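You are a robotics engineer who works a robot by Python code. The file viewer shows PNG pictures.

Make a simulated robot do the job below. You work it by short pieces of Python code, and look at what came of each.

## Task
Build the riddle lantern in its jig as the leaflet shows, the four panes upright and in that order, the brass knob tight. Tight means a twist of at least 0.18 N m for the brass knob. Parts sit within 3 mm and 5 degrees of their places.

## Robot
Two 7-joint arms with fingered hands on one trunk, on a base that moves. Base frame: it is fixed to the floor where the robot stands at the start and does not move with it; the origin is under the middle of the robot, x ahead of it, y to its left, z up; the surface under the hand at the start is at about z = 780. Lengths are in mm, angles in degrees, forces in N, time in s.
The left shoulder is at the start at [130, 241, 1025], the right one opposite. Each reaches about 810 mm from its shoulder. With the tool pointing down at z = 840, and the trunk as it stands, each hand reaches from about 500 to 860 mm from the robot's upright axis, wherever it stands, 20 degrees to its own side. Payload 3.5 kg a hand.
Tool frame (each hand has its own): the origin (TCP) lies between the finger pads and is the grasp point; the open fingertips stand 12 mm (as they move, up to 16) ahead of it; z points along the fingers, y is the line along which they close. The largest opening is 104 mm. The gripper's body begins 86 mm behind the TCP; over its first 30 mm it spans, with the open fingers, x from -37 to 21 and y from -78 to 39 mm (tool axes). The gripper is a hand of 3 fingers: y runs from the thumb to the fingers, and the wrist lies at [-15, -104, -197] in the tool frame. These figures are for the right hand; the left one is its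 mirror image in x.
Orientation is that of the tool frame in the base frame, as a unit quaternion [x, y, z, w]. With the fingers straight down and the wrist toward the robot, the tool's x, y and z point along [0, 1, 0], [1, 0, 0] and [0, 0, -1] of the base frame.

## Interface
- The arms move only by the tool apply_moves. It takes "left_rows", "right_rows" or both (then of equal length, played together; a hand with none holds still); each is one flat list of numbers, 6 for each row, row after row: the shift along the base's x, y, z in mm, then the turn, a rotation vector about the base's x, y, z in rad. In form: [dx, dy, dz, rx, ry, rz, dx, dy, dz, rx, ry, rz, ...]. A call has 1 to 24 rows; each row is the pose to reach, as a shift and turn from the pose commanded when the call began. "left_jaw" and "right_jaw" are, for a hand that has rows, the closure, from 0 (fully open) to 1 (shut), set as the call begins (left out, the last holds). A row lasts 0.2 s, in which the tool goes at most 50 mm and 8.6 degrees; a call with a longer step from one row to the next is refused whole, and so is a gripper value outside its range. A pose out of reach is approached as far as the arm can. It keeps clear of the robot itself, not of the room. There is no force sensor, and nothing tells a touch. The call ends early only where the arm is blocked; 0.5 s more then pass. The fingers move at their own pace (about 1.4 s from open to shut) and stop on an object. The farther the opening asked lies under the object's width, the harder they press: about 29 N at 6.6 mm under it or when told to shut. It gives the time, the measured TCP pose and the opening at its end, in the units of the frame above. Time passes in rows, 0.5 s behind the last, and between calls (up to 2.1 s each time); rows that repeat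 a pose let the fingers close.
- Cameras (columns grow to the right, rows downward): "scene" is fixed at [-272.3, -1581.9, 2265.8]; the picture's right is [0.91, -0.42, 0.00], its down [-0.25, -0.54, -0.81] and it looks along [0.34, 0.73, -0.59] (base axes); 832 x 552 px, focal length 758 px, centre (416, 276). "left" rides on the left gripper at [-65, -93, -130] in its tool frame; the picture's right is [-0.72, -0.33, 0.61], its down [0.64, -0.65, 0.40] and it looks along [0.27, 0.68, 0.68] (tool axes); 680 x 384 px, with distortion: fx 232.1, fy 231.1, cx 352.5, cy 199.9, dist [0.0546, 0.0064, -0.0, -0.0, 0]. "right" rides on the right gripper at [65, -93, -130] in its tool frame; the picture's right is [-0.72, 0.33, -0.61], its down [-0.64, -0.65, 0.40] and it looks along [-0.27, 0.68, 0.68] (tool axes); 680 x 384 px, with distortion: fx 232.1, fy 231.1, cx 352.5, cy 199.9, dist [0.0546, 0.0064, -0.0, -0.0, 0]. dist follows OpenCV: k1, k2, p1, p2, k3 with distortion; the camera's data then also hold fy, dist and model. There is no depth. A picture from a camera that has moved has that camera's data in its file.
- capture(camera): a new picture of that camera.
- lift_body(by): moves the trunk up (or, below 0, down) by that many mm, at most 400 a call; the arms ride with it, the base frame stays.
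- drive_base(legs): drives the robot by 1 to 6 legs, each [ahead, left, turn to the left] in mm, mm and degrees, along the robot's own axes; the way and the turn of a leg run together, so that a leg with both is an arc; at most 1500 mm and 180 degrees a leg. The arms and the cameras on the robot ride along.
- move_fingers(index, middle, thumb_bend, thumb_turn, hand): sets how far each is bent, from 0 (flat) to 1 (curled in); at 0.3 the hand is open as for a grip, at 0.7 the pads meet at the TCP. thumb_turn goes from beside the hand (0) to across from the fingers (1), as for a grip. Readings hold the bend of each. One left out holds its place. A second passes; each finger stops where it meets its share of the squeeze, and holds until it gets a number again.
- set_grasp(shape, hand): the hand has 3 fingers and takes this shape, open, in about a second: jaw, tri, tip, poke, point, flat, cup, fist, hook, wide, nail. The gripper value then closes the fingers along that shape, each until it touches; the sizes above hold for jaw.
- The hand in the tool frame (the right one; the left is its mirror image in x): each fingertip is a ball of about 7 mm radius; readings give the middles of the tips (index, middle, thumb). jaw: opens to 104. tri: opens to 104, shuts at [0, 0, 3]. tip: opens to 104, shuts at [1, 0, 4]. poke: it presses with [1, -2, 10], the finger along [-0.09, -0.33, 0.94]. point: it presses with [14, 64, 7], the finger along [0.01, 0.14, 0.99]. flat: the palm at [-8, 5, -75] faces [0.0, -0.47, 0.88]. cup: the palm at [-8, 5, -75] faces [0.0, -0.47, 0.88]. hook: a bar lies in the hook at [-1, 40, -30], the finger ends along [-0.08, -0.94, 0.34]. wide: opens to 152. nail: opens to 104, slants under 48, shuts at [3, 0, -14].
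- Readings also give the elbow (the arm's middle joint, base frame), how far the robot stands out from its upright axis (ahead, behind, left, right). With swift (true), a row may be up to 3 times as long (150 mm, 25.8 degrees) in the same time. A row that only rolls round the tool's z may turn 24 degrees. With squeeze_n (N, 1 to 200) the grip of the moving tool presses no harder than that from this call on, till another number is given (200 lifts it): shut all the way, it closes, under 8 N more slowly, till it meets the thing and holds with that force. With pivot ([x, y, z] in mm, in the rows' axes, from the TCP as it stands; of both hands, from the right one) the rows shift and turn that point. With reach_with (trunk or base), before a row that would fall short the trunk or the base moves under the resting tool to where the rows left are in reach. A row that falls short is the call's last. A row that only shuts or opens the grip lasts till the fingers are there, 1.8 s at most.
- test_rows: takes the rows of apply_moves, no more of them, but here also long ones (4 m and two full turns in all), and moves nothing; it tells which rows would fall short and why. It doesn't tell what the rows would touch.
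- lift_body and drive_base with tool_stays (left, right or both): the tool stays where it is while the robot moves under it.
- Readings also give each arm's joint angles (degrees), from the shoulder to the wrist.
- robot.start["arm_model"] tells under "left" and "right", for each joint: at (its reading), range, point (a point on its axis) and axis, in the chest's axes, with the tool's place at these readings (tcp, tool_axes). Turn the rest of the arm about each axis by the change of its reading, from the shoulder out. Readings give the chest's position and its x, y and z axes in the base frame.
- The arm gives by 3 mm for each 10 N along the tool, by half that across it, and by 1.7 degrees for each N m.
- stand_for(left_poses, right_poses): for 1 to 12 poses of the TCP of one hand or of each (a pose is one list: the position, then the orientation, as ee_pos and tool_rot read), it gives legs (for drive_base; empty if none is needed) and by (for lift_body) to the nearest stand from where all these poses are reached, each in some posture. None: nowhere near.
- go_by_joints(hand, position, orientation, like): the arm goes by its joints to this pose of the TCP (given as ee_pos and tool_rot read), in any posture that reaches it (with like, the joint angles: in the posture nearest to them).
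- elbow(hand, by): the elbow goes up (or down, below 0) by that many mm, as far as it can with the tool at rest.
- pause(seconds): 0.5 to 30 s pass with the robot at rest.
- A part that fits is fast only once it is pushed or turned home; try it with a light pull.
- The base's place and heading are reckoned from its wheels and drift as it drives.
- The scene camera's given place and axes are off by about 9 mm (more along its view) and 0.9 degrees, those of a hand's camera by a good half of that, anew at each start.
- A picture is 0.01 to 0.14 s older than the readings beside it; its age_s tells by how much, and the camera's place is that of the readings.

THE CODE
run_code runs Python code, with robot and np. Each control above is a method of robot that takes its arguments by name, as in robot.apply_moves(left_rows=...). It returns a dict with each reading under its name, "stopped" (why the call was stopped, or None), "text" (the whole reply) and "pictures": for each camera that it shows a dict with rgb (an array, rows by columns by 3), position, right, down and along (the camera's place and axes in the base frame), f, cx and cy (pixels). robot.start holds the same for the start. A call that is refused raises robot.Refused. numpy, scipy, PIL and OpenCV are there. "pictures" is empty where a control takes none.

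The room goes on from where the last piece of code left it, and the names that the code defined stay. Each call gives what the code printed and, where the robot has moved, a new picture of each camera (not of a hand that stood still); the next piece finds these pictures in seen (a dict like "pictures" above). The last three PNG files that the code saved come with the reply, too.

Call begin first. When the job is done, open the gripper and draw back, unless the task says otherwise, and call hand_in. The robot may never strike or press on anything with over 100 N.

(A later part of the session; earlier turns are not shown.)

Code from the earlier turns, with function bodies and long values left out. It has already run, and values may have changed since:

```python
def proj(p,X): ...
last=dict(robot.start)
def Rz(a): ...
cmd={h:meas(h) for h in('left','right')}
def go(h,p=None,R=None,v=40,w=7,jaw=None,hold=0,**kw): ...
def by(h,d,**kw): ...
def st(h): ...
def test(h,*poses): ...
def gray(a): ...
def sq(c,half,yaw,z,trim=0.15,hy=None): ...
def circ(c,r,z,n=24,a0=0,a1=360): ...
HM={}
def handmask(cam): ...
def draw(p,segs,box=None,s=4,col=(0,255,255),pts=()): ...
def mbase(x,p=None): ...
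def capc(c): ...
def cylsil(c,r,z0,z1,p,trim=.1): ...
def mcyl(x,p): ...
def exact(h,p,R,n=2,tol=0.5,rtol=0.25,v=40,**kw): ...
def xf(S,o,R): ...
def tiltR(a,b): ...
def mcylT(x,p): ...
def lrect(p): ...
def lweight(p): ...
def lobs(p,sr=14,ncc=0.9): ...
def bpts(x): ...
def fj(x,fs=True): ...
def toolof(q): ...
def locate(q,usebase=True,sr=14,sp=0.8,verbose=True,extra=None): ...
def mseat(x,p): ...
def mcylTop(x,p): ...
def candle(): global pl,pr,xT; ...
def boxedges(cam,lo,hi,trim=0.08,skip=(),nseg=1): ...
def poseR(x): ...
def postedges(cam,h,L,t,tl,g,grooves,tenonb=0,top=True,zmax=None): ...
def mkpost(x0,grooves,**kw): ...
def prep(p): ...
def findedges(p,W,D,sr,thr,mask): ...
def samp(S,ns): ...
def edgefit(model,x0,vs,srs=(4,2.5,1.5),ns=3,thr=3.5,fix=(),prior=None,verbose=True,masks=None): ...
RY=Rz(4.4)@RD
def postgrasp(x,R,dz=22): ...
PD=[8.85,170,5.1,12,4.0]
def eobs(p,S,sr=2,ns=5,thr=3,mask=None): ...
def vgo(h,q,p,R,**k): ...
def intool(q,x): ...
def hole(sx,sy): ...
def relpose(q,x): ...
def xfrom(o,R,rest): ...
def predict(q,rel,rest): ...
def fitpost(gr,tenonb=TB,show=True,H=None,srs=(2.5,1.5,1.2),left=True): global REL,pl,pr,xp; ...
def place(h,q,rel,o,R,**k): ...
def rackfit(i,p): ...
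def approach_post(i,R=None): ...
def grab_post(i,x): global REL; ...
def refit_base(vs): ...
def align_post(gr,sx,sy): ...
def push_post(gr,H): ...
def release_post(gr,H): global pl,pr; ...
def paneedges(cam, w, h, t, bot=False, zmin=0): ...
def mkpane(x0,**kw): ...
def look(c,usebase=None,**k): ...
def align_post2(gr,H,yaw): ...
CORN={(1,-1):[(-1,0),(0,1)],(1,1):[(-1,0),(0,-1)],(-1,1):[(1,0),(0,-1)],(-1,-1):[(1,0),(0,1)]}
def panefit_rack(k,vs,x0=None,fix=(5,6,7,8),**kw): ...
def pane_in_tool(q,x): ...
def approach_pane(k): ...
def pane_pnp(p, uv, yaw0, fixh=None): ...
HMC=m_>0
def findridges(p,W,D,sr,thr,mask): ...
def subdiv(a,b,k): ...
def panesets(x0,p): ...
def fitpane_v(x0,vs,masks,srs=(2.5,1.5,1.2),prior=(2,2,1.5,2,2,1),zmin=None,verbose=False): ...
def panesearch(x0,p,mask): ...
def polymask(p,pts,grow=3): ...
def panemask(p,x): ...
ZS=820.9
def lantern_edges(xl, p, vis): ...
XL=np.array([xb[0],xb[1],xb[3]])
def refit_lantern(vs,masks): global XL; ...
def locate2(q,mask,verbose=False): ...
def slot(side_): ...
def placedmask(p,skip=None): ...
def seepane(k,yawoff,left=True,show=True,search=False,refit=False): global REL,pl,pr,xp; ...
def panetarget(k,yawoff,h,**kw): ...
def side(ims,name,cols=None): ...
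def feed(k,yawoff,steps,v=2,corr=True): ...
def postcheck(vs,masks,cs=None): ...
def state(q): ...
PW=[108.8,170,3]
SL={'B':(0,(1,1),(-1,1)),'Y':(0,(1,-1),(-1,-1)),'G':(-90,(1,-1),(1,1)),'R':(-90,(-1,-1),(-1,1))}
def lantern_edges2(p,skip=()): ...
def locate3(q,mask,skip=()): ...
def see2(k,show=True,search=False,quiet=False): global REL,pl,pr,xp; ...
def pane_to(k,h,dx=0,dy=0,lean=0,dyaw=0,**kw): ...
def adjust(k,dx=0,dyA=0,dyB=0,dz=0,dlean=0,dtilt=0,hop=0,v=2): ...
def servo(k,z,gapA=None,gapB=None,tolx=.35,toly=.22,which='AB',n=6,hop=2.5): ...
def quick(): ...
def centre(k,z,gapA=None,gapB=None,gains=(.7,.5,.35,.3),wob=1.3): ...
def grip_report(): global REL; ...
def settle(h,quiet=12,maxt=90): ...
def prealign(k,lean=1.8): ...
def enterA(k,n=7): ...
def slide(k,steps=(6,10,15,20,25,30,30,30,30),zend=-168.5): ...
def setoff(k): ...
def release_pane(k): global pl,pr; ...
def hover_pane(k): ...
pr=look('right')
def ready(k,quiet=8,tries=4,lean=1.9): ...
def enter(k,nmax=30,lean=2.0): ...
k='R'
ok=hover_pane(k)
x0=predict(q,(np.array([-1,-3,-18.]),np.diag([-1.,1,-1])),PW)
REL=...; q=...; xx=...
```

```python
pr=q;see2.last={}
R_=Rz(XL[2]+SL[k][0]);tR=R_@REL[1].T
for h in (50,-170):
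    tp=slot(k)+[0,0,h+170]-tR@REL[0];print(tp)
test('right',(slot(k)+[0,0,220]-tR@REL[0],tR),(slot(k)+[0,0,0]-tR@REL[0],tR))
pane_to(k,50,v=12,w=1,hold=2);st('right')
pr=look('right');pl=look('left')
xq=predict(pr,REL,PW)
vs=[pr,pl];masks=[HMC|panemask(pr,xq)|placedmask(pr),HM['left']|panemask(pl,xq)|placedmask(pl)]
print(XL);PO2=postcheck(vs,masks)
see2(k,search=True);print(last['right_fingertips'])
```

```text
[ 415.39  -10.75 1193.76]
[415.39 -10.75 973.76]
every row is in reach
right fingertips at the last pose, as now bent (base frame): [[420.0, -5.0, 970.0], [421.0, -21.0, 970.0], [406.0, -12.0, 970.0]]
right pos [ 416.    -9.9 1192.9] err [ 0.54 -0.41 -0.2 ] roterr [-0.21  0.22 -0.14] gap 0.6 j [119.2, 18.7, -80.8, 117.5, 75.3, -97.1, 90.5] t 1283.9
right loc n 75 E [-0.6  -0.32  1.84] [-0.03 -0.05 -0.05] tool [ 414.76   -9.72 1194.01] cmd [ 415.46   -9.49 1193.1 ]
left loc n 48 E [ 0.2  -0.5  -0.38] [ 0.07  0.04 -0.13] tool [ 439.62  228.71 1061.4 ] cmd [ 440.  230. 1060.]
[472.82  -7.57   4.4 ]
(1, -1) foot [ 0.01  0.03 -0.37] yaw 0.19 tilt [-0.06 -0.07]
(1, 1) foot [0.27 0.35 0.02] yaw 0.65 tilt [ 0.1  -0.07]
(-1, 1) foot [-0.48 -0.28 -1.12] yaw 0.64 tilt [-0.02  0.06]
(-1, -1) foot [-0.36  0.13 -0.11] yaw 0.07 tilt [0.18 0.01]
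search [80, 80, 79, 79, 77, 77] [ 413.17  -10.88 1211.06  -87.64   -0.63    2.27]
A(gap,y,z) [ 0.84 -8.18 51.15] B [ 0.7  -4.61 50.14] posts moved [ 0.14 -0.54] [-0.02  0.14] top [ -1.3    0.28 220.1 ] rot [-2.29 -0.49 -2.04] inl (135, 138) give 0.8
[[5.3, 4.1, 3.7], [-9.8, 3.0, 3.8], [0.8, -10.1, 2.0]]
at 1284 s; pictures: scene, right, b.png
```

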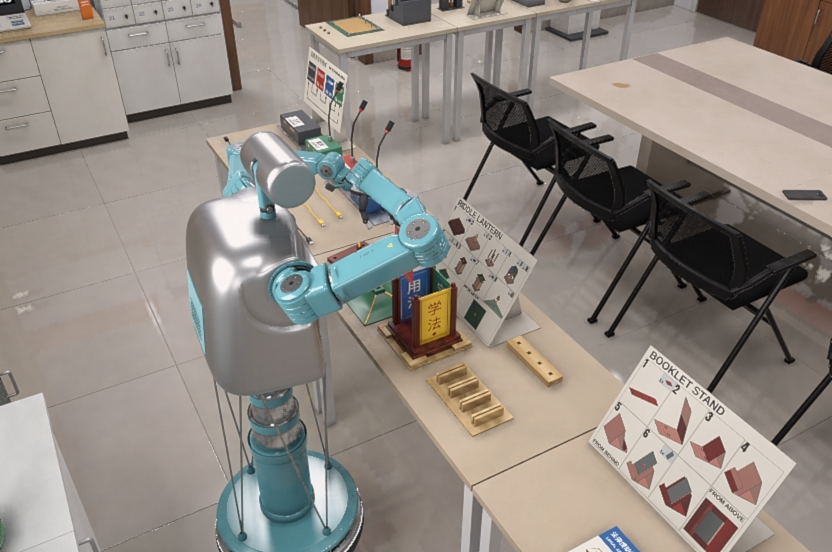

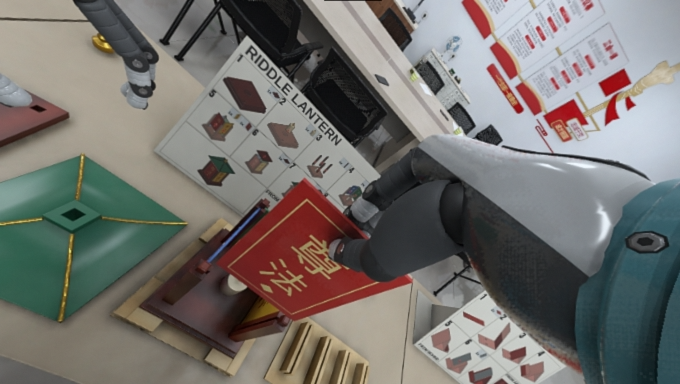

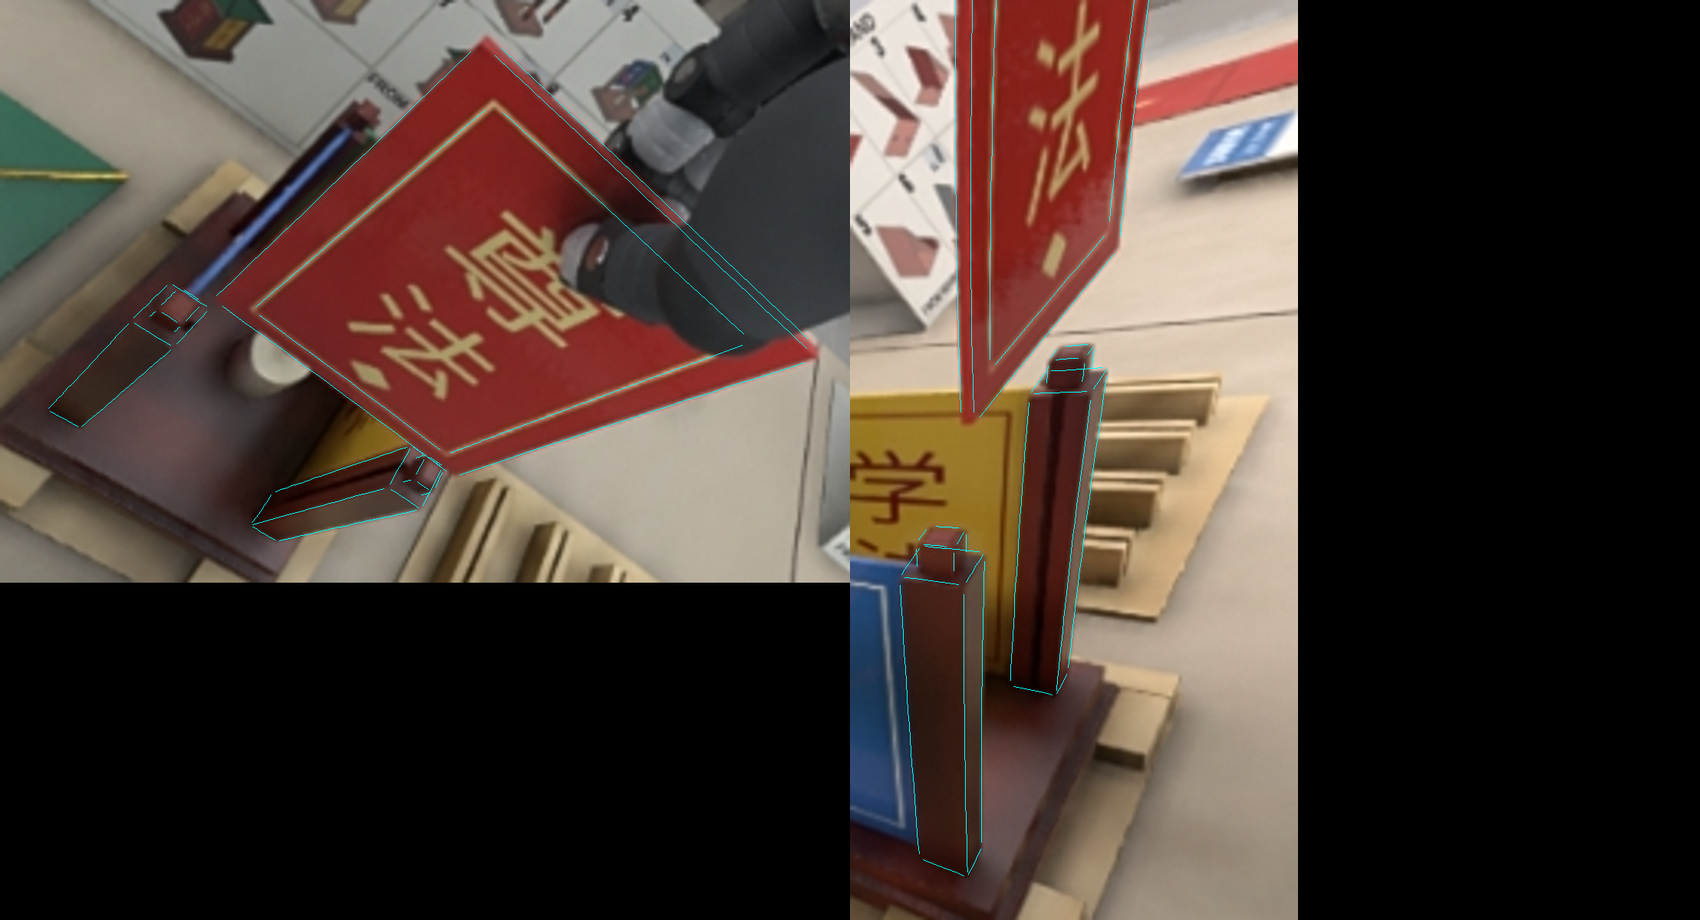

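```python
PO={c:x.copy() for c,x in PO2.items()}
for c in PO: PO[c][2]=ZS-0.4
see2.last={};see2(k,show=False);pane_to(k,26,lean=2,v=4,w=1,hold=0);st('right')
ok=enter(k,nmax=36);print(ok,last['right_fingertips'],last['clock'])
if ok: setoff(k);print(see2.off);print(slide(k))
else: see2(k)
```

```text
A(gap,y,z) [ 0.84 -8.32 50.95] B [ 0.72 -4.68 49.98] posts moved [-0.13  0.06] [-0.13  0.09] top [ -1.2   -0.13 219.93] rot [-2.21 -0.48 -1.99] inl (136, 138) give 0.5
right pos [ 417.   -17.1 1170.7] err [ 0.3  -1.38  1.48] roterr [-0.13  0.08 -0.01] gap 0.6 j [115.8, 22.7, -82.3, 123.7, 69.5, -93.7, 92.3] t 1285.7
search [78, 78, 78, 78, 78, 78] [ 414.33  -19.25 1187.88  -85.5     1.67    0.1 ]
A(gap,y,z) [-1.05  0.79 25.8 ] B [ 2.72  0.43 29.1 ] posts moved [-0.09  0.08] [-0.22  0.02] top [  7.17   0.89 196.97] rot [-0.17  1.74  0.18] inl (122, 134) give 1.6
A(gap,y,z) [-0.09  0.66 14.18] B [ 1.71  0.54 17.41] posts moved [-0.2  0.1] [-0.29 -0.06] top [  5.98   1.73 185.31] rot [-0.47  1.7   0.1 ] inl (131, 136) give 0.3
A(gap,y,z) [ 0.48  0.34 16.83] B [ 1.08  0.18 20.12] posts moved [-0.18  0.12] [-0.19 -0.01] top [  5.54   1.07 188.  ] rot [-0.35  1.73  0.1 ] inl (132, 141) give 1.6
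search [78, 78, 78, 78, 78, 78] [ 413.89  -17.46 1162.51  -86.05    1.55   -0.47]
A(gap,y,z) [0.41 1.73 0.72] B [1.   2.5  3.64] posts moved [0.13 0.25] [0.25 0.14] top [  5.32   0.5  171.71] rot [ 0.51  1.54 -0.4 ] inl (143, 149) give -0.1
A(gap,y,z) [ 1.4  -0.62  2.44] B [0.23 0.33 5.13] posts moved [0.24 0.23] [0.14 0.12] top [  4.07  -1.3  173.33] rot [ 0.34  1.41 -0.5 ] inl (138, 143) give 0.5
A(gap,y,z) [ 0.97 -0.38  1.65] B [ 0.91 -0.25  4.26] posts moved [0.09 0.24] [-0.27 -0.02] top [  4.25  -1.83 172.5 ] rot [0.45 1.37 0.01] inl (143, 147) give -0.1
A(gap,y,z) [ 0.47 -0.95 -0.75] B [ 1.34 -0.82  2.11] posts moved [0.13 0.22] [-0.15 -0.03] top [  5.18  -2.16 170.22] rot [ 0.36  1.51 -0.  ] inl (138, 143) give 0.5
A(gap,y,z) [ 0.98 -0.25 -1.38] B [1.08 0.09 1.34] posts moved [0.27 0.29] [-0.28 -0.03] top [  4.59  -1.57 169.52] rot [ 0.45  1.44 -0.08] inl (116, 117) give 0.2
A(gap,y,z) [-0.14 -0.91 -0.69] B [ 7.23 -0.1  -2.47] posts moved [5.38 0.06] [-0.22 -0.04] top [  3.77  -1.52 168.  ] rot [ 0.25 -0.93 -0.44] inl (117, 117) give 0.7
stop
False [[5.3, 4.1, 3.7], [-10.6, 3.1, 4.1], [0.8, -10.1, 2.0]] 1292.4
A(gap,y,z) [-0.12 -0.91 -0.68] B [ 7.37 -0.03 -2.46] posts moved [5.41 0.06] [-0.36 -0.11] top [  3.75  -1.51 168.  ] rot [ 0.25 -0.94 -0.45] inl (119, 119) give 0.7
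at 1292 s; pictures: scene, right, b.png
```

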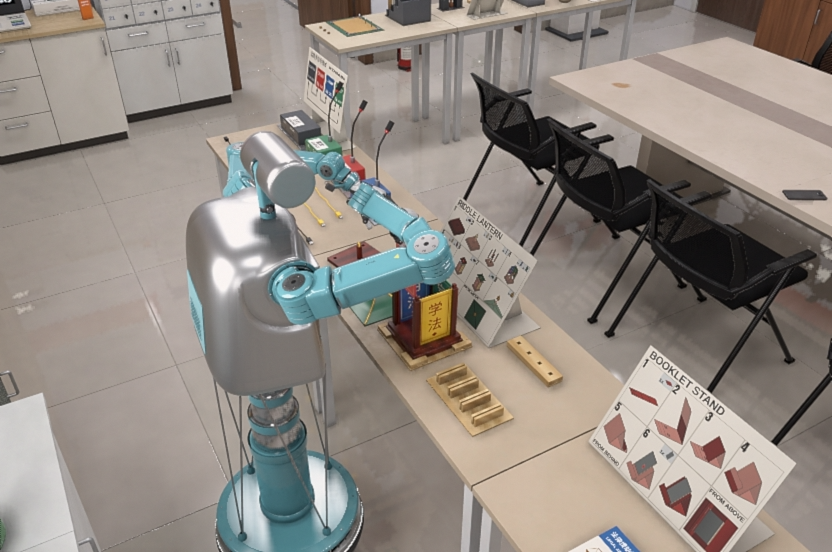

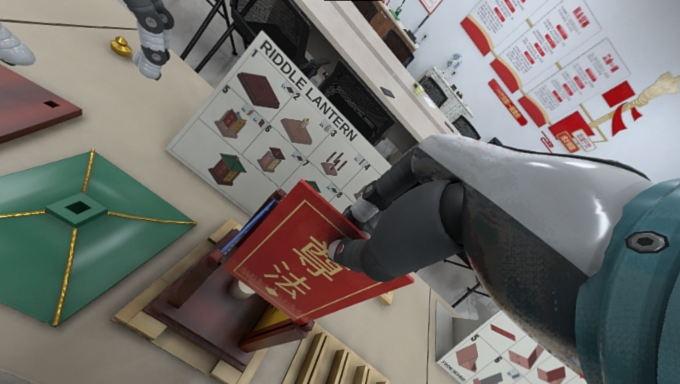

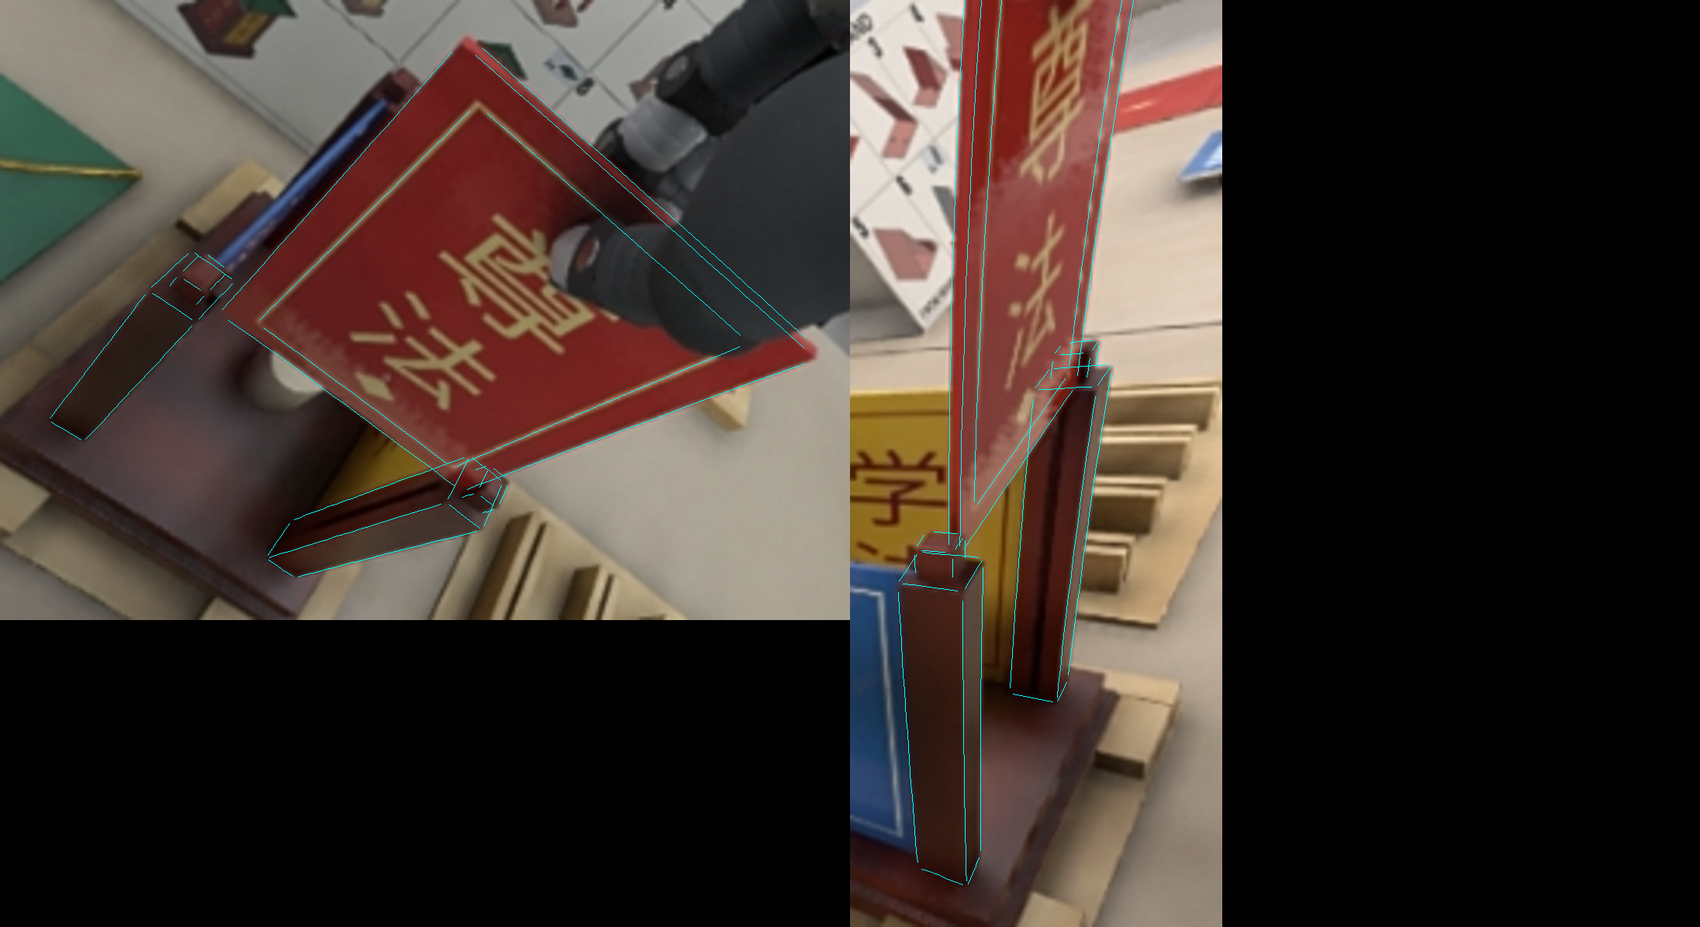

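```python
adjust(k,dx=-2.5,dz=4,v=2);see2(k,show=False)
adjust(k,dx=np.clip((see2.c[0,0]-see2.c[1,0])/2,-4,4),dz=2,v=2);see2(k,show=False)
adjust(k,dz=22,v=4);see2(k)
xq=predict(pr,REL,PW);vs=[pr,pl];masks=[HMC|panemask(pr,xq)|placedmask(pr),HM['left']|panemask(pl,xq)|placedmask(pl)]
PO2=postcheck(vs,masks);print(last['right_fingertips'])
```

```text
A(gap,y,z) [ 1.4  -0.95  0.33] B [ 0.55 -0.4   2.19] posts moved [0.3  0.14] [-0.15  0.13] top [  2.85  -2.   170.83] rot [ 0.39  0.98 -0.36] inl (139, 143) give -0.5
A(gap,y,z) [ 1.39 -0.94  2.01] B [ 0.53 -0.24  3.93] posts moved [0.38 0.18] [-0.04  0.13] top [  3.02  -2.15 172.53] rot [ 0.48  1.01 -0.42] inl (139, 145) give -0.6
A(gap,y,z) [ 2.1  -1.48 25.75] B [-0.28 -0.97 28.09] posts moved [0.25 0.23] [-0.05  0.13] top [  2.85  -1.64 196.48] rot [ 0.1   1.23 -0.29] inl (127, 139) give 0.9
(1, -1) foot [ 0.01  0.01 -0.38] yaw 0.63 tilt [ 0.15 -0.  ]
(1, 1) foot [0.13 0.52 0.02] yaw 0.13 tilt [ 0.16 -0.01]
(-1, 1) foot [-0.4  -0.27 -1.08] yaw 0.91 tilt [0.13 0.05]
(-1, -1) foot [-0.29 -0.18  3.05] yaw 0.54 tilt [0.06 0.03]
[[5.3, 4.1, 3.7], [-10.6, 3.1, 4.1], [0.8, -10.1, 2.0]]
at 1296 s; pictures: scene, right, b.png
```

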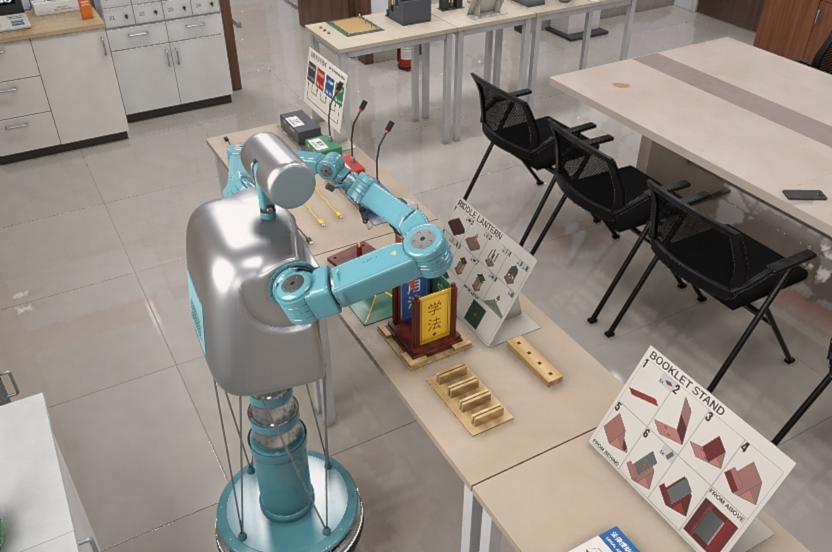

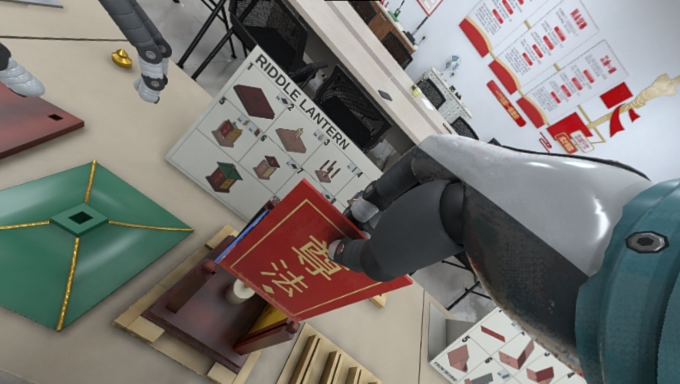

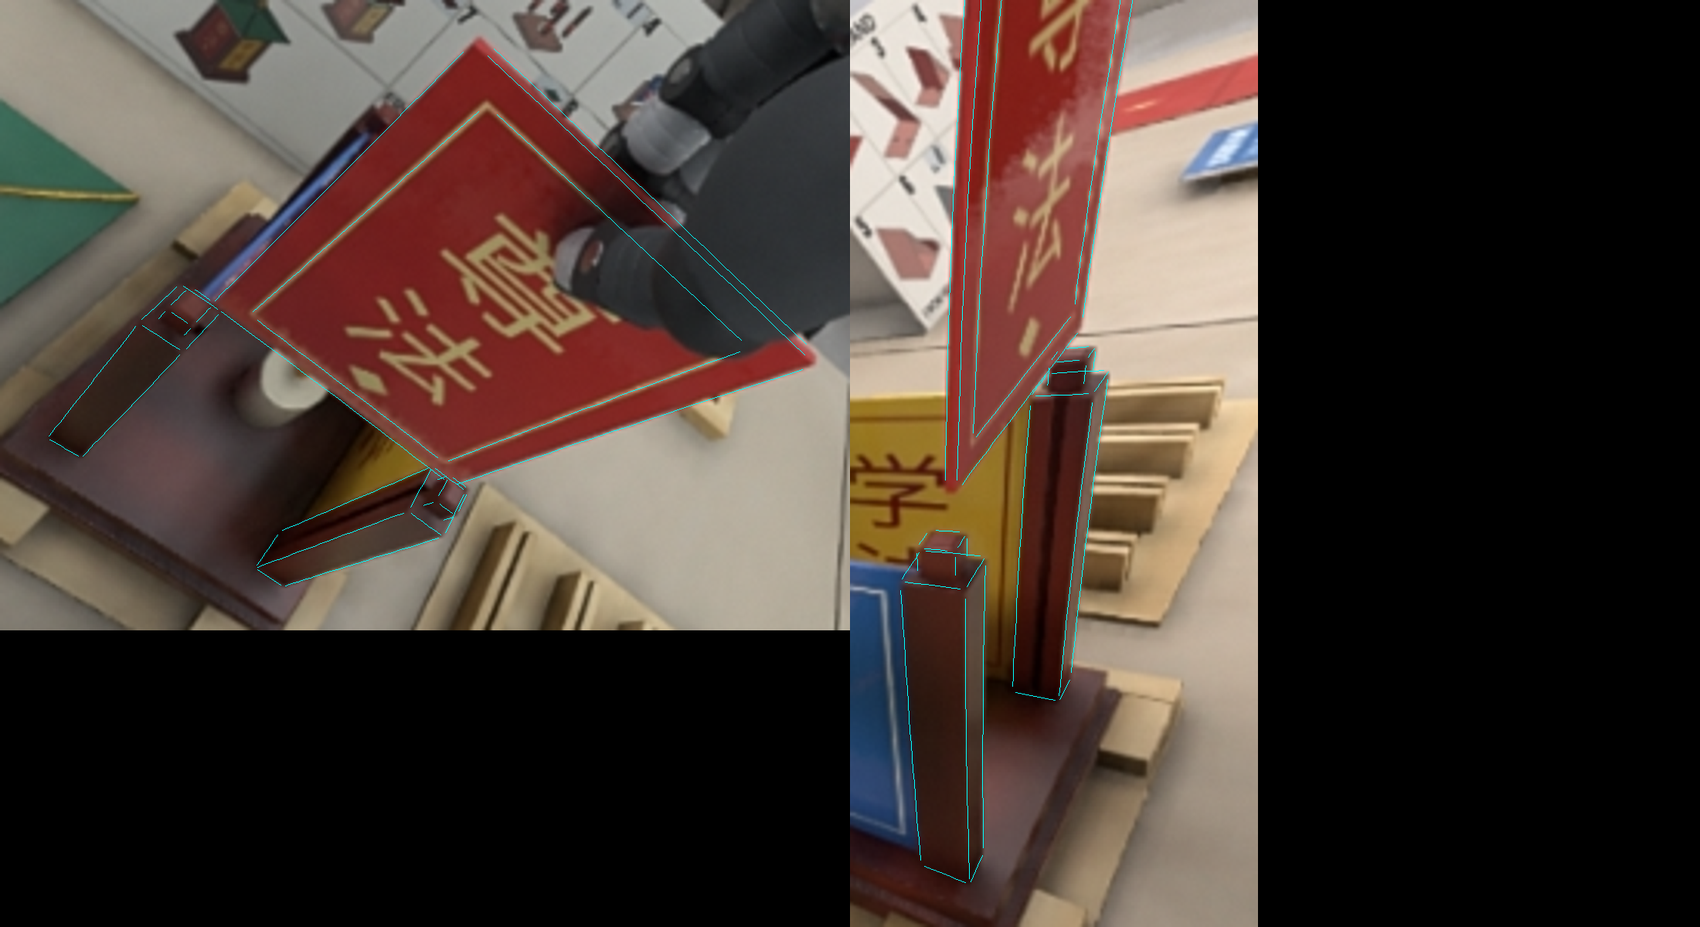

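```python
c=(-1,-1);x1=see2.last[c];ims=[]
for p in (pr,pl):
    for zz in (178,5):
        u=proj(p,x1[:3]+[0,0,zz])[0];box=(int(u[0]-22),int(u[1]-22),int(u[0]+22),int(u[1]+22))
        q2=dict(p);q2['rgb']=np.clip(255*(p['rgb']/255.)**.6,0,255).astype(np.uint8)
        ims+=[draw(q2,[],box=box,s=9),draw(q2,mkpost(x1,CORN[c])(x1,p),box=box,s=9)]
side(ims,'a.png',cols=4)
for z0 in (-1,0,1,3):
    x0=x1.copy();x0[2]=ZS+z0;x=edgefit(mkpost(x0,[]),x0,vs,fix=(6,7,8,9,10),srs=(1.5,1.2),thr=2,masks=masks,prior=[.7,.7,2,3,2,2,1,1,1,1,1],verbose=True);print(x[2]-ZS)
print(PD)
```

```text
fit [417.19 -72.03 820.8    4.75   0.19   0.04   8.85 170.     5.1   12.     4.  ] n [27, 34] med 0.08 sd [0.16 0.3  0.31 0.38 0.13 0.07]
-0.10209416000338933
fit [417.19 -72.04 820.84   4.74   0.18   0.04   8.85 170.     5.1   12.     4.  ] n [27, 34] med 0.08 sd [0.16 0.3  0.31 0.38 0.13 0.07]
-0.06121060660734656
fit [417.19 -72.04 820.86   4.74   0.18   0.04   8.85 170.     5.1   12.     4.  ] n [26, 34] med 0.08 sd [0.16 0.3  0.31 0.38 0.13 0.07]
-0.03630322521303242
fit [417.19 -72.17 824.01   4.69   0.02   0.     8.85 170.     5.1   12.     4.  ] n [27, 34] med 0.12 sd [0.17 0.31 0.54 0.39 0.14 0.08]
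3.108768274359477
[8.85, 170, 5.1, 12, 4.0]
at 1296 s; pictures: a.png
```

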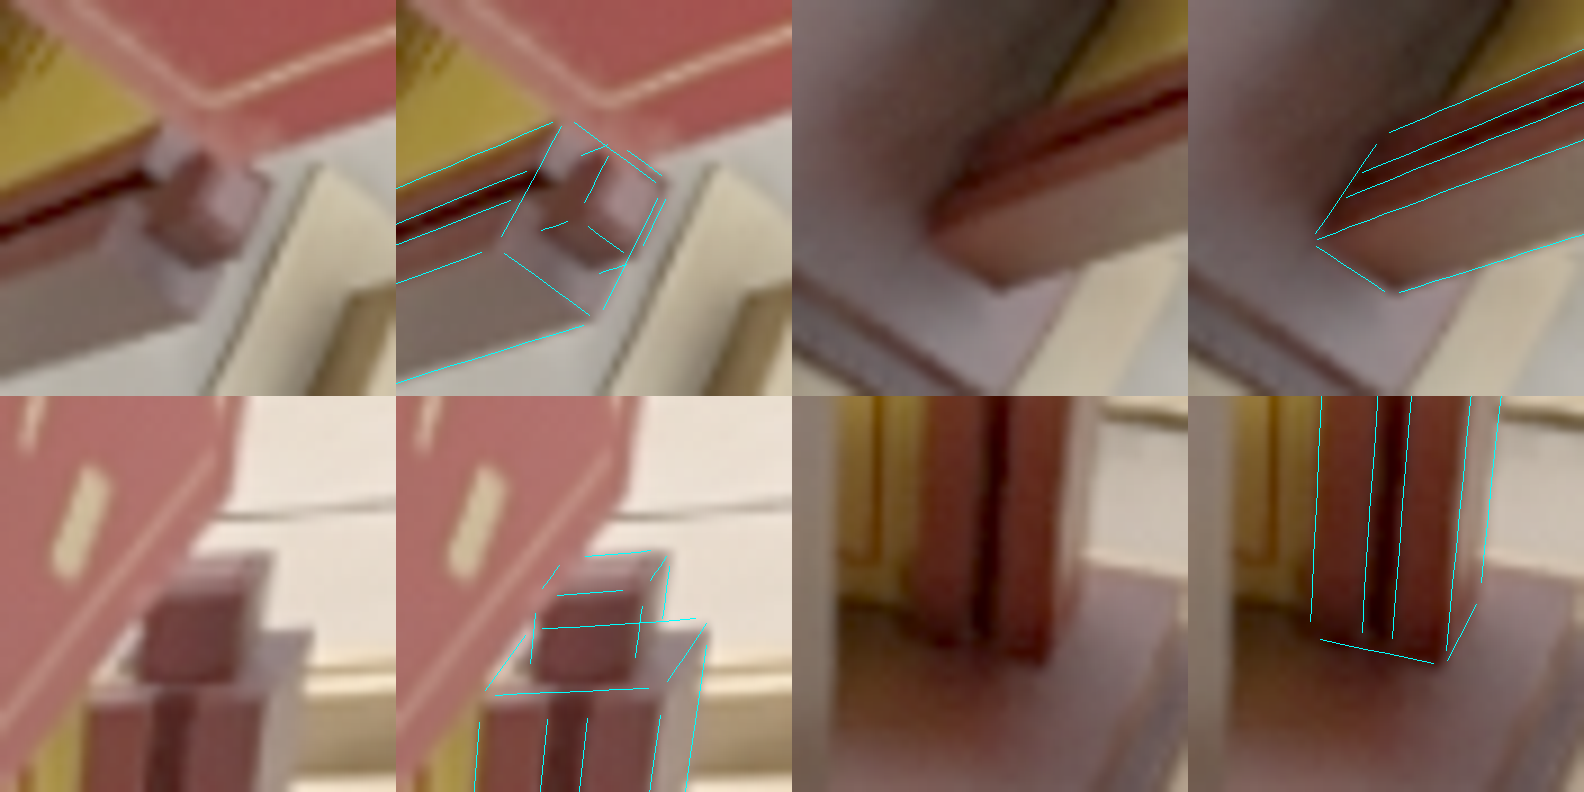

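```python
def enter(k,nmax=40,lean=2.4):
    f0=None;n_same=0;prev=None
    for it in range(nmax):
        ch=last['right_fingertips']!=f0;f0=last['right_fingertips']
        see2(k,show=False,search=ch and (it==0 or see2.c[0,2]>0));c=see2.c;give=pr['T'][0][2]-cmd['right'][0][2]
        if fitpane_v.q[0]<.75*fitpane_v.q[1]:
            if n_same<2: n_same+=1;f0=None;continue
            print('stop fit');return False
        if give>3.2 or np.abs(see2.mv).max()>3.5: print('stop');return False
        zA,zB=c[:,2];ex=(c[0,0]-c[1,0])/2;ln=see2.rot[1];tl=see2.rot[0];mvx=np.abs(see2.mv).max()
        if zA>12.8:
            if abs(ex)<.9 and abs(c[:,1]).max()<1.3 and zA<17.5 and 1.9<ln<3 and abs(tl)<1.5:
                adjust(k,dz=1.8-zA,dx=ex*.4,dyA=-c[0,1]*.5,dyB=-c[1,1]*.5,v=3.5)
            else:
                g=.85 if max(abs(ex),abs(c[:,1]).max())>2 else .6
                dl=(lean-ln)*.8 if abs(lean-ln)>.4 else 0
                adjust(k,ex*g,-c[0,1]*g,-c[1,1]*g,15.5-zA+dl*.95,dlean=dl,dtilt=-tl*.8 if abs(tl)>1 else 0,hop=1.3 if zA<18 else 0,v=3.5)
        elif zA>-2.0:
            if mvx>1.2: print('caught');adjust(k,dz=2.5,v=2)
            elif abs(c[0,1])<.33 and .3<c[0,0]<1.6 and zA<2.2 and abs(c[1,1])<1.2 and zB-zA>3: adjust(k,dz=-min(2.4,max(1.5,zA+2.6)),v=2.4)
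            elif max(abs(c[:,1]).max()/4,abs(ex)/1.8)>1 or zB-zA<3: adjust(k,dz=16-zA,v=4)
            else:
                g=.5 if abs(c[0,1])<1.2 else .8;ez=.7-zA
                adjust(k,ex*g,-c[0,1]*g,-c[1,1]*g,ez if abs(ez)>1.2 else ez*g,hop=1.3)
        elif zB>-2.0:
            if mvx>1.5 and zB<0: print('caughtB');adjust(k,dz=1.5,v=2)
            elif abs(c[1,1])<.4 and c[1,0]<1.7: adjust(k,dz=-min(2.3,max(1.5,zB+2.6)),v=2.3)
            else:
                ez=.3-zB if zB<0 or zB>1.5 else 0
                adjust(k,ex*.4,0,-c[1,1]*.6,ez,hop=.9)
        else:
            adjust(k,dz=-3,dlean=-.9);see2(k);return bool(see2.c[:,2].max()<-3.5 and np.abs(see2.mv).max()<2)
    return False
ok=enter(k);print(ok,last['right_fingertips'],last['clock'])
if ok: setoff(k);print(see2.off);print(slide(k))
else: see2(k)
```

```text
search [76, 75, 74, 74, 74, 74] [ 412.04  -15.33 1189.11  -85.83    1.31    0.25]
A(gap,y,z) [ 2.38 -1.87 27.3 ] B [-0.59 -1.42 29.95] posts moved [0.27 0.24] [-0.    0.18] top [  3.08  -1.21 198.17] rot [-0.18  1.4  -0.28] inl (114, 135) give 0.9
A(gap,y,z) [ 3.05  0.41 14.45] B [-0.93  1.13 19.07] posts moved [0.41 0.24] [-0.12  0.14] top [  5.66  -0.1  186.21] rot [ 0.25  2.43 -0.41] inl (119, 132) give 0.1
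A(gap,y,z) [ 0.48 -0.08 14.96] B [ 1.57  0.64 18.75] posts moved [0.3  0.22] [-0.19  0.05] top [  6.8   -1.2  186.34] rot [ 0.44  2.   -0.37] inl (129, 134) give 1.0
A(gap,y,z) [ 0.51  0.55 -0.24] B [1.44 0.38 3.7 ] posts moved [0.39 0.17] [-0.01  0.13] top [  7.09  -1.62 171.21] rot [0.66 2.07 0.02] inl (138, 144) give -0.8
A(gap,y,z) [0.47 0.68 0.96] B [1.31 0.48 4.87] posts moved [0.36 0.16] [0.14 0.19] top [  7.07  -1.57 172.39] rot [0.69 2.06 0.  ] inl (139, 140) give -0.0
A(gap,y,z) [0.39 0.91 0.18] B [1.26 0.71 4.18] posts moved [0.33 0.15] [0.25 0.17] top [  7.27  -1.49 171.65] rot [0.73 2.11 0.01] inl (138, 140) give -0.7
search [82, 82, 82, 82, 75, 74] [ 411.13  -18.45 1161.91  -82.44    2.25   -0.96]
A(gap,y,z) [ 1.56  4.38 -0.36] B [ 0.5  -1.77  3.6 ] posts moved [0.12 0.04] [-0.21 -0.01] top [  6.1   -2.26 171.07] rot [1.17 2.12 3.18] inl (136, 139) give -1.3
A(gap,y,z) [ 1.77  5.51 18.58] B [ 0.33 -0.37 22.73] posts moved [0.25 0.18] [-0.13  0.12] top [  6.33  -1.4  190.08] rot [1.35 2.22 3.04] inl (127, 128) give 1.1
search [79, 79, 79, 79, 79, 79] [ 410.6   -18.45 1176.98  -85.52    1.4     0.24]
A(gap,y,z) [-0.7  -2.91 15.11] B [ 2.55 -3.02 17.78] posts moved [0.16 0.1 ] [-0.16  0.05] top [  6.08  -2.65 185.99] rot [-0.18  1.41  0.02] inl (134, 138) give 0.1
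A(gap,y,z) [-1.44  2.23 17.2 ] B [ 3.42  2.02 20.31] posts moved [0.26 0.22] [-0.19  0.11] top [  7.6    1.02 188.28] rot [0.33 1.64 0.1 ] inl (127, 133) give 0.9
A(gap,y,z) [ 0.48 -0.9  13.86] B [ 1.52 -1.08 18.35] posts moved [0.24 0.17] [-0.17  0.03] top [  7.86  -0.82 185.56] rot [-0.12  2.37  0.1 ] inl (140, 142) give -0.4
search [77, 77, 77, 77, 72, 72] [ 411.62  -20.32 1164.49  -84.47    3.6    -0.27]
A(gap,y,z) [4.09 0.7  0.98] B [-0.13 -1.23  7.72] posts moved [0.32 0.2 ] [-1.92 -0.09] top [  7.95  -1.95 173.61] rot [0.52 3.56 1.08] inl (128, 134) give -0.5
caught
A(gap,y,z) [3.57 1.96 4.4 ] B [-0.26 -0.12 10.81] posts moved [0.37 0.17] [-1.23 -0.01] top [  7.99  -0.49 176.9 ] rot [0.44 3.39 1.1 ] inl (132, 139) give 0.5
caught
A(gap,y,z) [5.25 1.95 6.13] B [-3.16 -0.37 13.79] posts moved [0.05 0.06] [-0.26  0.04] top [  7.97  -0.57 179.13] rot [0.42 4.05 1.15] inl (139, 144) give 0.3
A(gap,y,z) [ 5.38  2.05 16.99] B [-2.98 -0.25 24.75] posts moved [0.3  0.26] [-0.3   0.13] top [  8.25  -0.23 190.03] rot [0.39 4.09 1.2 ] inl (127, 135) give 1.4
search [79, 79, 79, 79, 79, 75] [ 412.82  -19.49 1178.59  -87.31    2.84    0.06]
A(gap,y,z) [ 2.45 -1.88 15.78] B [-0.57  1.04 21.21] posts moved [0.08 0.13] [-0.13  0.15] top [  7.23  -0.81 187.88] rot [ 0.04  2.86 -1.62] inl (139, 143) give 1.7
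A(gap,y,z) [ 1.2  -1.44 15.29] B [ 0.86 -0.21 19.93] posts moved [0.13 0.1 ] [-0.33  0.03] top [  7.27  -0.67 187.05] rot [-0.14  2.44 -0.67] inl (131, 138) give 1.6
search [75, 75, 75, 75, 75, 75] [ 412.2   -18.56 1177.07  -86.31    2.06   -0.17]
A(gap,y,z) [ 1.12 -1.   14.86] B [ 0.93  0.42 18.73] posts moved [0.23 0.16] [-0.24  0.1 ] top [  6.22  -1.3  186.29] rot [ 0.27  2.04 -0.78] inl (137, 140) give 0.6
search [79, 79, 78, 78, 78, 77] [ 411.83  -19.28 1164.01  -86.35    2.07   -0.5 ]
A(gap,y,z) [ 0.64 -0.47  1.58] B [1.57 1.12 5.44] posts moved [0.54 0.26] [-0.1   0.12] top [  6.97  -1.58 172.99] rot [ 0.59  2.03 -0.84] inl (142, 148) give 0.4
A(gap,y,z) [ 0.79 -0.05  1.45] B [1.38 0.51 4.91] posts moved [0.64 0.31] [0.03 0.18] top [  6.32  -1.16 172.69] rot [ 0.45  1.82 -0.3 ] inl (140, 144) give 0.6
A(gap,y,z) [ 0.76  0.5  -0.56] B [1.29 1.09 3.17] posts moved [0.54 0.24] [0.03 0.17] top [  6.65  -1.82 170.78] rot [ 0.84  1.96 -0.35] inl (138, 142) give 1.0
A(gap,y,z) [0.39 0.04 0.41] B [ 1.69 -0.47  4.43] posts moved [0.32 0.13] [-0.19  0.13] top [  7.3   -2.14 171.9 ] rot [0.6  2.12 0.19] inl (139, 141) give 1.0
search [77, 77, 77, 77, 77, 73] [ 411.3   -19.43 1159.35  -84.68    1.95   -0.3 ]
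A(gap,y,z) [ 0.73  0.   -3.28] B [ 2.16 -1.41  0.44] posts moved [1.05 0.23] [-0.31 -0.05] top [  7.18  -1.88 168.08] rot [0.34 1.96 0.82] inl (114, 118) give -0.4
A(gap,y,z) [ 0.52  0.58 -2.99] B [ 1.71 -0.71  0.39] posts moved [0.72 0.28] [0.02 0.21] top [  6.52   0.09 168.22] rot [-0.06  1.78  0.65] inl (122, 126) give -0.6
A(gap,y,z) [ 0.6   0.81 -2.11] B [ 1.67 -0.39  1.32] posts moved [0.71 0.27] [-0.02  0.09] top [  6.52  -0.03 169.12] rot [0.05 1.81 0.65] inl (119, 121) give 0.4
A(gap,y,z) [ 0.45  0.69 -4.79] B [ 1.85 -0.31 -1.3 ] posts moved [0.48 0.23] [-0.31 -0.04] top [  6.52  -0.   166.47] rot [0.01 1.84 0.6 ] inl (118, 121) give 0.1
A(gap,y,z) [ 0.35  1.01 -2.25] B [1.52 0.64 1.07] posts moved [0.17 0.12] [-0.17  0.14] top [  6.05  -0.24 168.93] rot [0.31 1.75 0.11] inl (125, 128) give 1.1
A(gap,y,z) [ 0.57  0.31 -3.4 ] B [ 1.63 -0.02 -0.27] posts moved [0.29 0.1 ] [-0.39 -0.01] top [  5.65  -1.01 167.69] rot [0.31 1.65 0.15] inl (122, 123) give -0.1
A(gap,y,z) [ 0.59  0.54 -4.79] B [ 1.53  0.15 -1.76] posts moved [0.27 0.13] [-0.34  0.02] top [  5.45  -1.   166.26] rot [0.38 1.6  0.19] inl (119, 123) give 0.6
A(gap,y,z) [ 0.61  0.83 -6.7 ] B [ 1.24  0.37 -3.5 ] posts moved [0.15 0.08] [-0.19  0.01] top [  5.58  -1.01 164.42] rot [0.46 1.69 0.21] inl (118, 120) give 0.4
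A(gap,y,z) [  2.44   0.84 -10.75] B [ 0.49 -0.21 -7.67] posts moved [0.36 0.11] [-1.14 -0.24] top [  3.73  -0.16 160.32] rot [0.05 1.62 0.67] inl (115, 117) give -0.5
True [[6.3, 4.2, 3.7], [-11.0, 3.0, 4.3], [0.9, -10.8, 2.8]] 1321.8
[ 0.04 -0.39  0.07]
A(gap,y,z) [  2.16  -0.15 -15.41] B [  0.36  -0.43 -14.24] posts moved [0.01 0.09] [-1.16 -0.34] top [  0.67  -1.43 154.77] rot [0.25 0.62 0.3 ] inl (117, 123) give -0.4
A(gap,y,z) [  2.28   0.55 -24.79] B [  0.09  -0.   -24.39] posts moved [0.13 0.13] [-0.99 -0.  ] top [ -0.6    1.19 145.01] rot [-0.4   0.21  0.32] inl (114, 120) give -0.2
A(gap,y,z) [  0.43   0.87 -39.94] B [  0.95   0.09 -39.29] posts moved [-0.2   0.01] [-0.24  0.15] top [  1.35   0.26 129.98] rot [-0.01  0.35  0.33] inl (118, 127) give 0.4
A(gap,y,z) [ -0.38   0.85 -58.88] B [  5.36   3.04 -61.69] posts moved [4.59 0.01] [-1.   -0.01] top [ -0.2   -0.91 109.24] rot [ 0.86 -1.49 -1.15] inl (125, 133) give -0.6
trouble
A(gap,y,z) [ -0.36   0.86 -58.85] B [  5.34   3.07 -61.66] posts moved [4.61 0.03] [-0.98 -0.02] top [ -0.2   -0.94 109.27] rot [ 0.87 -1.49 -1.15] inl (122, 132) give -0.6
False
at 1327 s; pictures: scene, right, b.png
```

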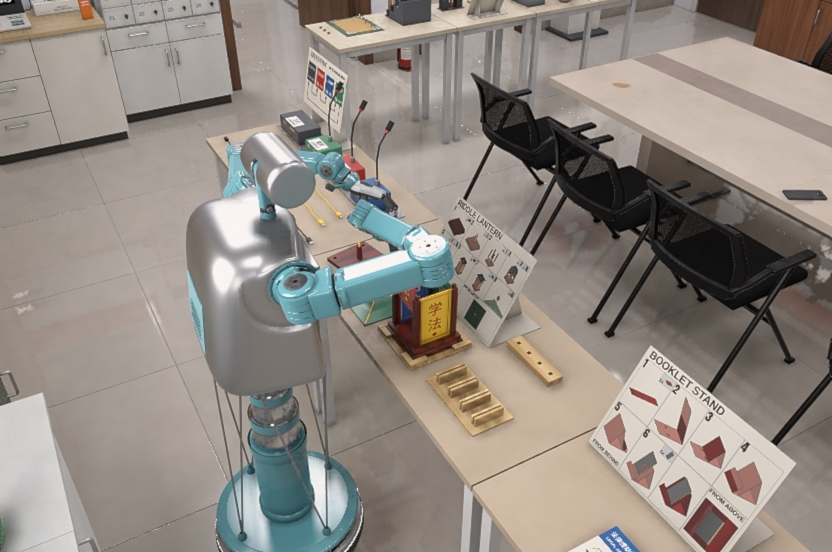

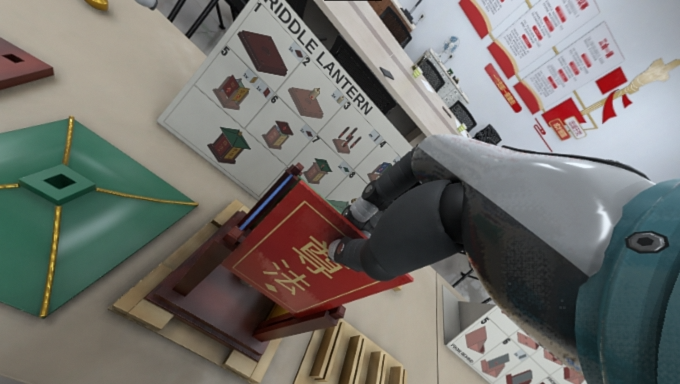

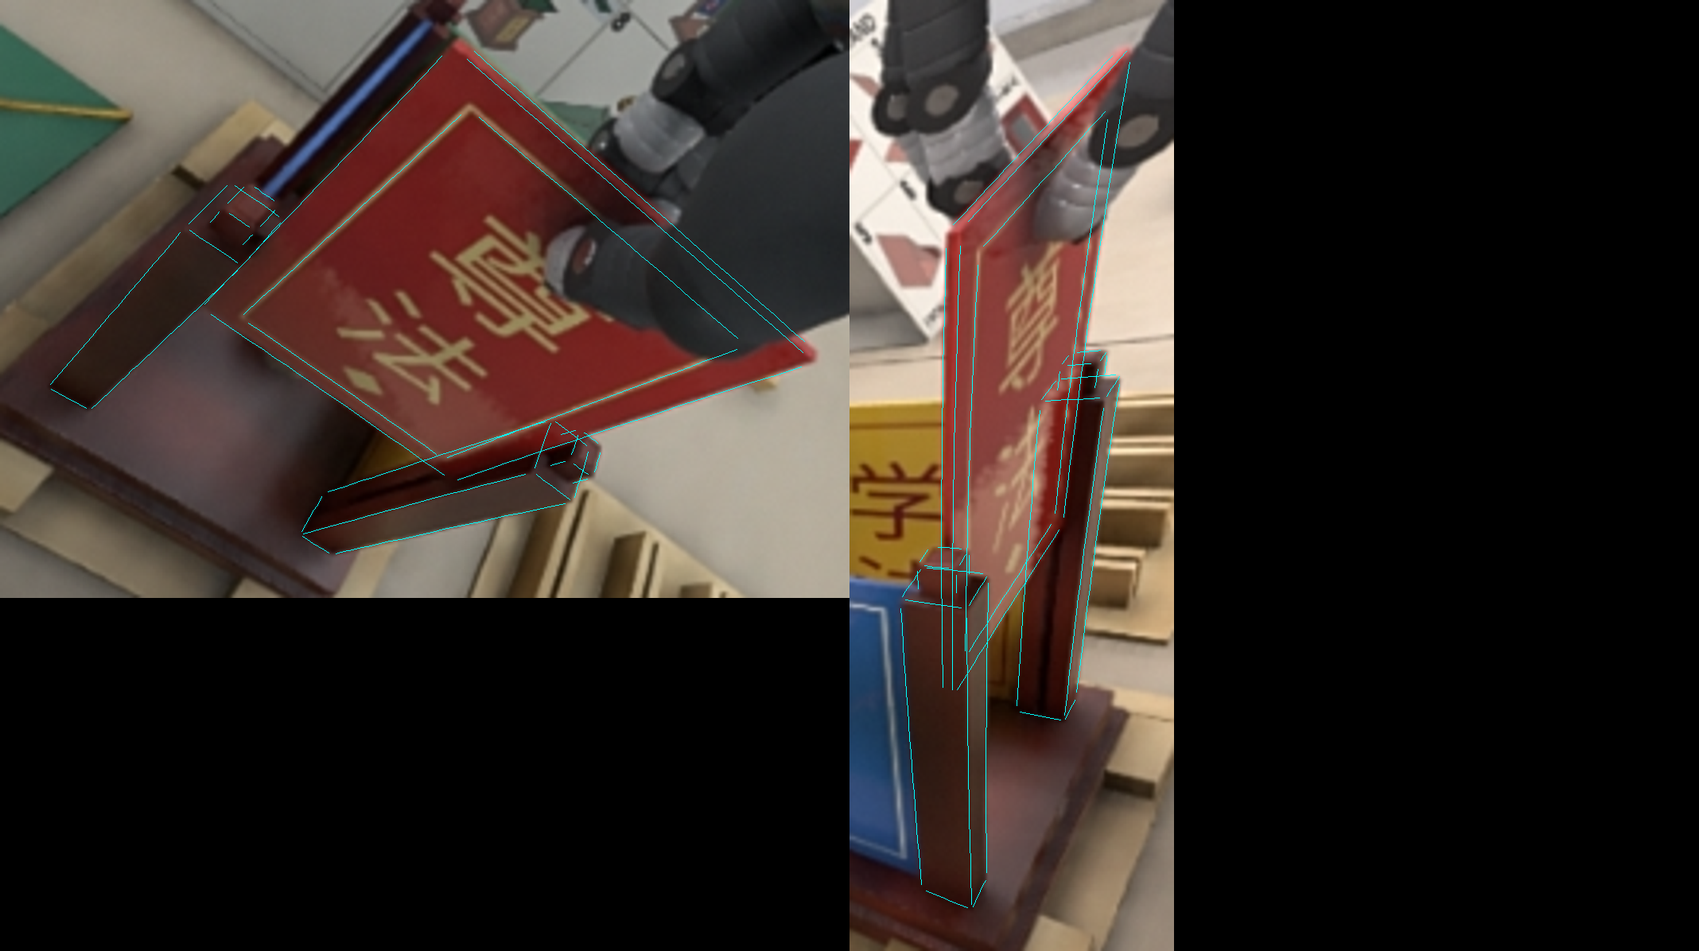

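```python
see2(k,show=False);print(last['right_fingertips'])
c=see2.c
adjust(k,dyA=-c[0,1]*.6,dyB=-c[1,1]*.9,dtilt=-see2.rot[0]*.9,v=1.5);see2(k);print(last['right_fingertips'])
```

```text
A(gap,y,z) [ -0.36   0.85 -58.9 ] B [  5.34   3.07 -61.71] posts moved [4.6  0.04] [-0.99 -0.02] top [ -0.2   -0.92 109.22] rot [ 0.87 -1.49 -1.15] inl (122, 130) give -0.6
[[6.3, 4.2, 3.7], [-11.8, 3.3, 2.5], [0.9, -10.8, 2.8]]
A(gap,y,z) [ -0.39   0.87 -59.12] B [  4.49   0.83 -61.67] posts moved [3.22 0.67] [-1.07 -1.09] top [ -0.63   0.04 109.16] rot [ 0.1  -1.34  0.61] inl (113, 125) give -0.8
[[6.1, 3.3, 3.9], [-11.0, 3.1, 4.0], [0.9, -10.8, 2.8]]
at 1328 s; pictures: scene, b.png
```

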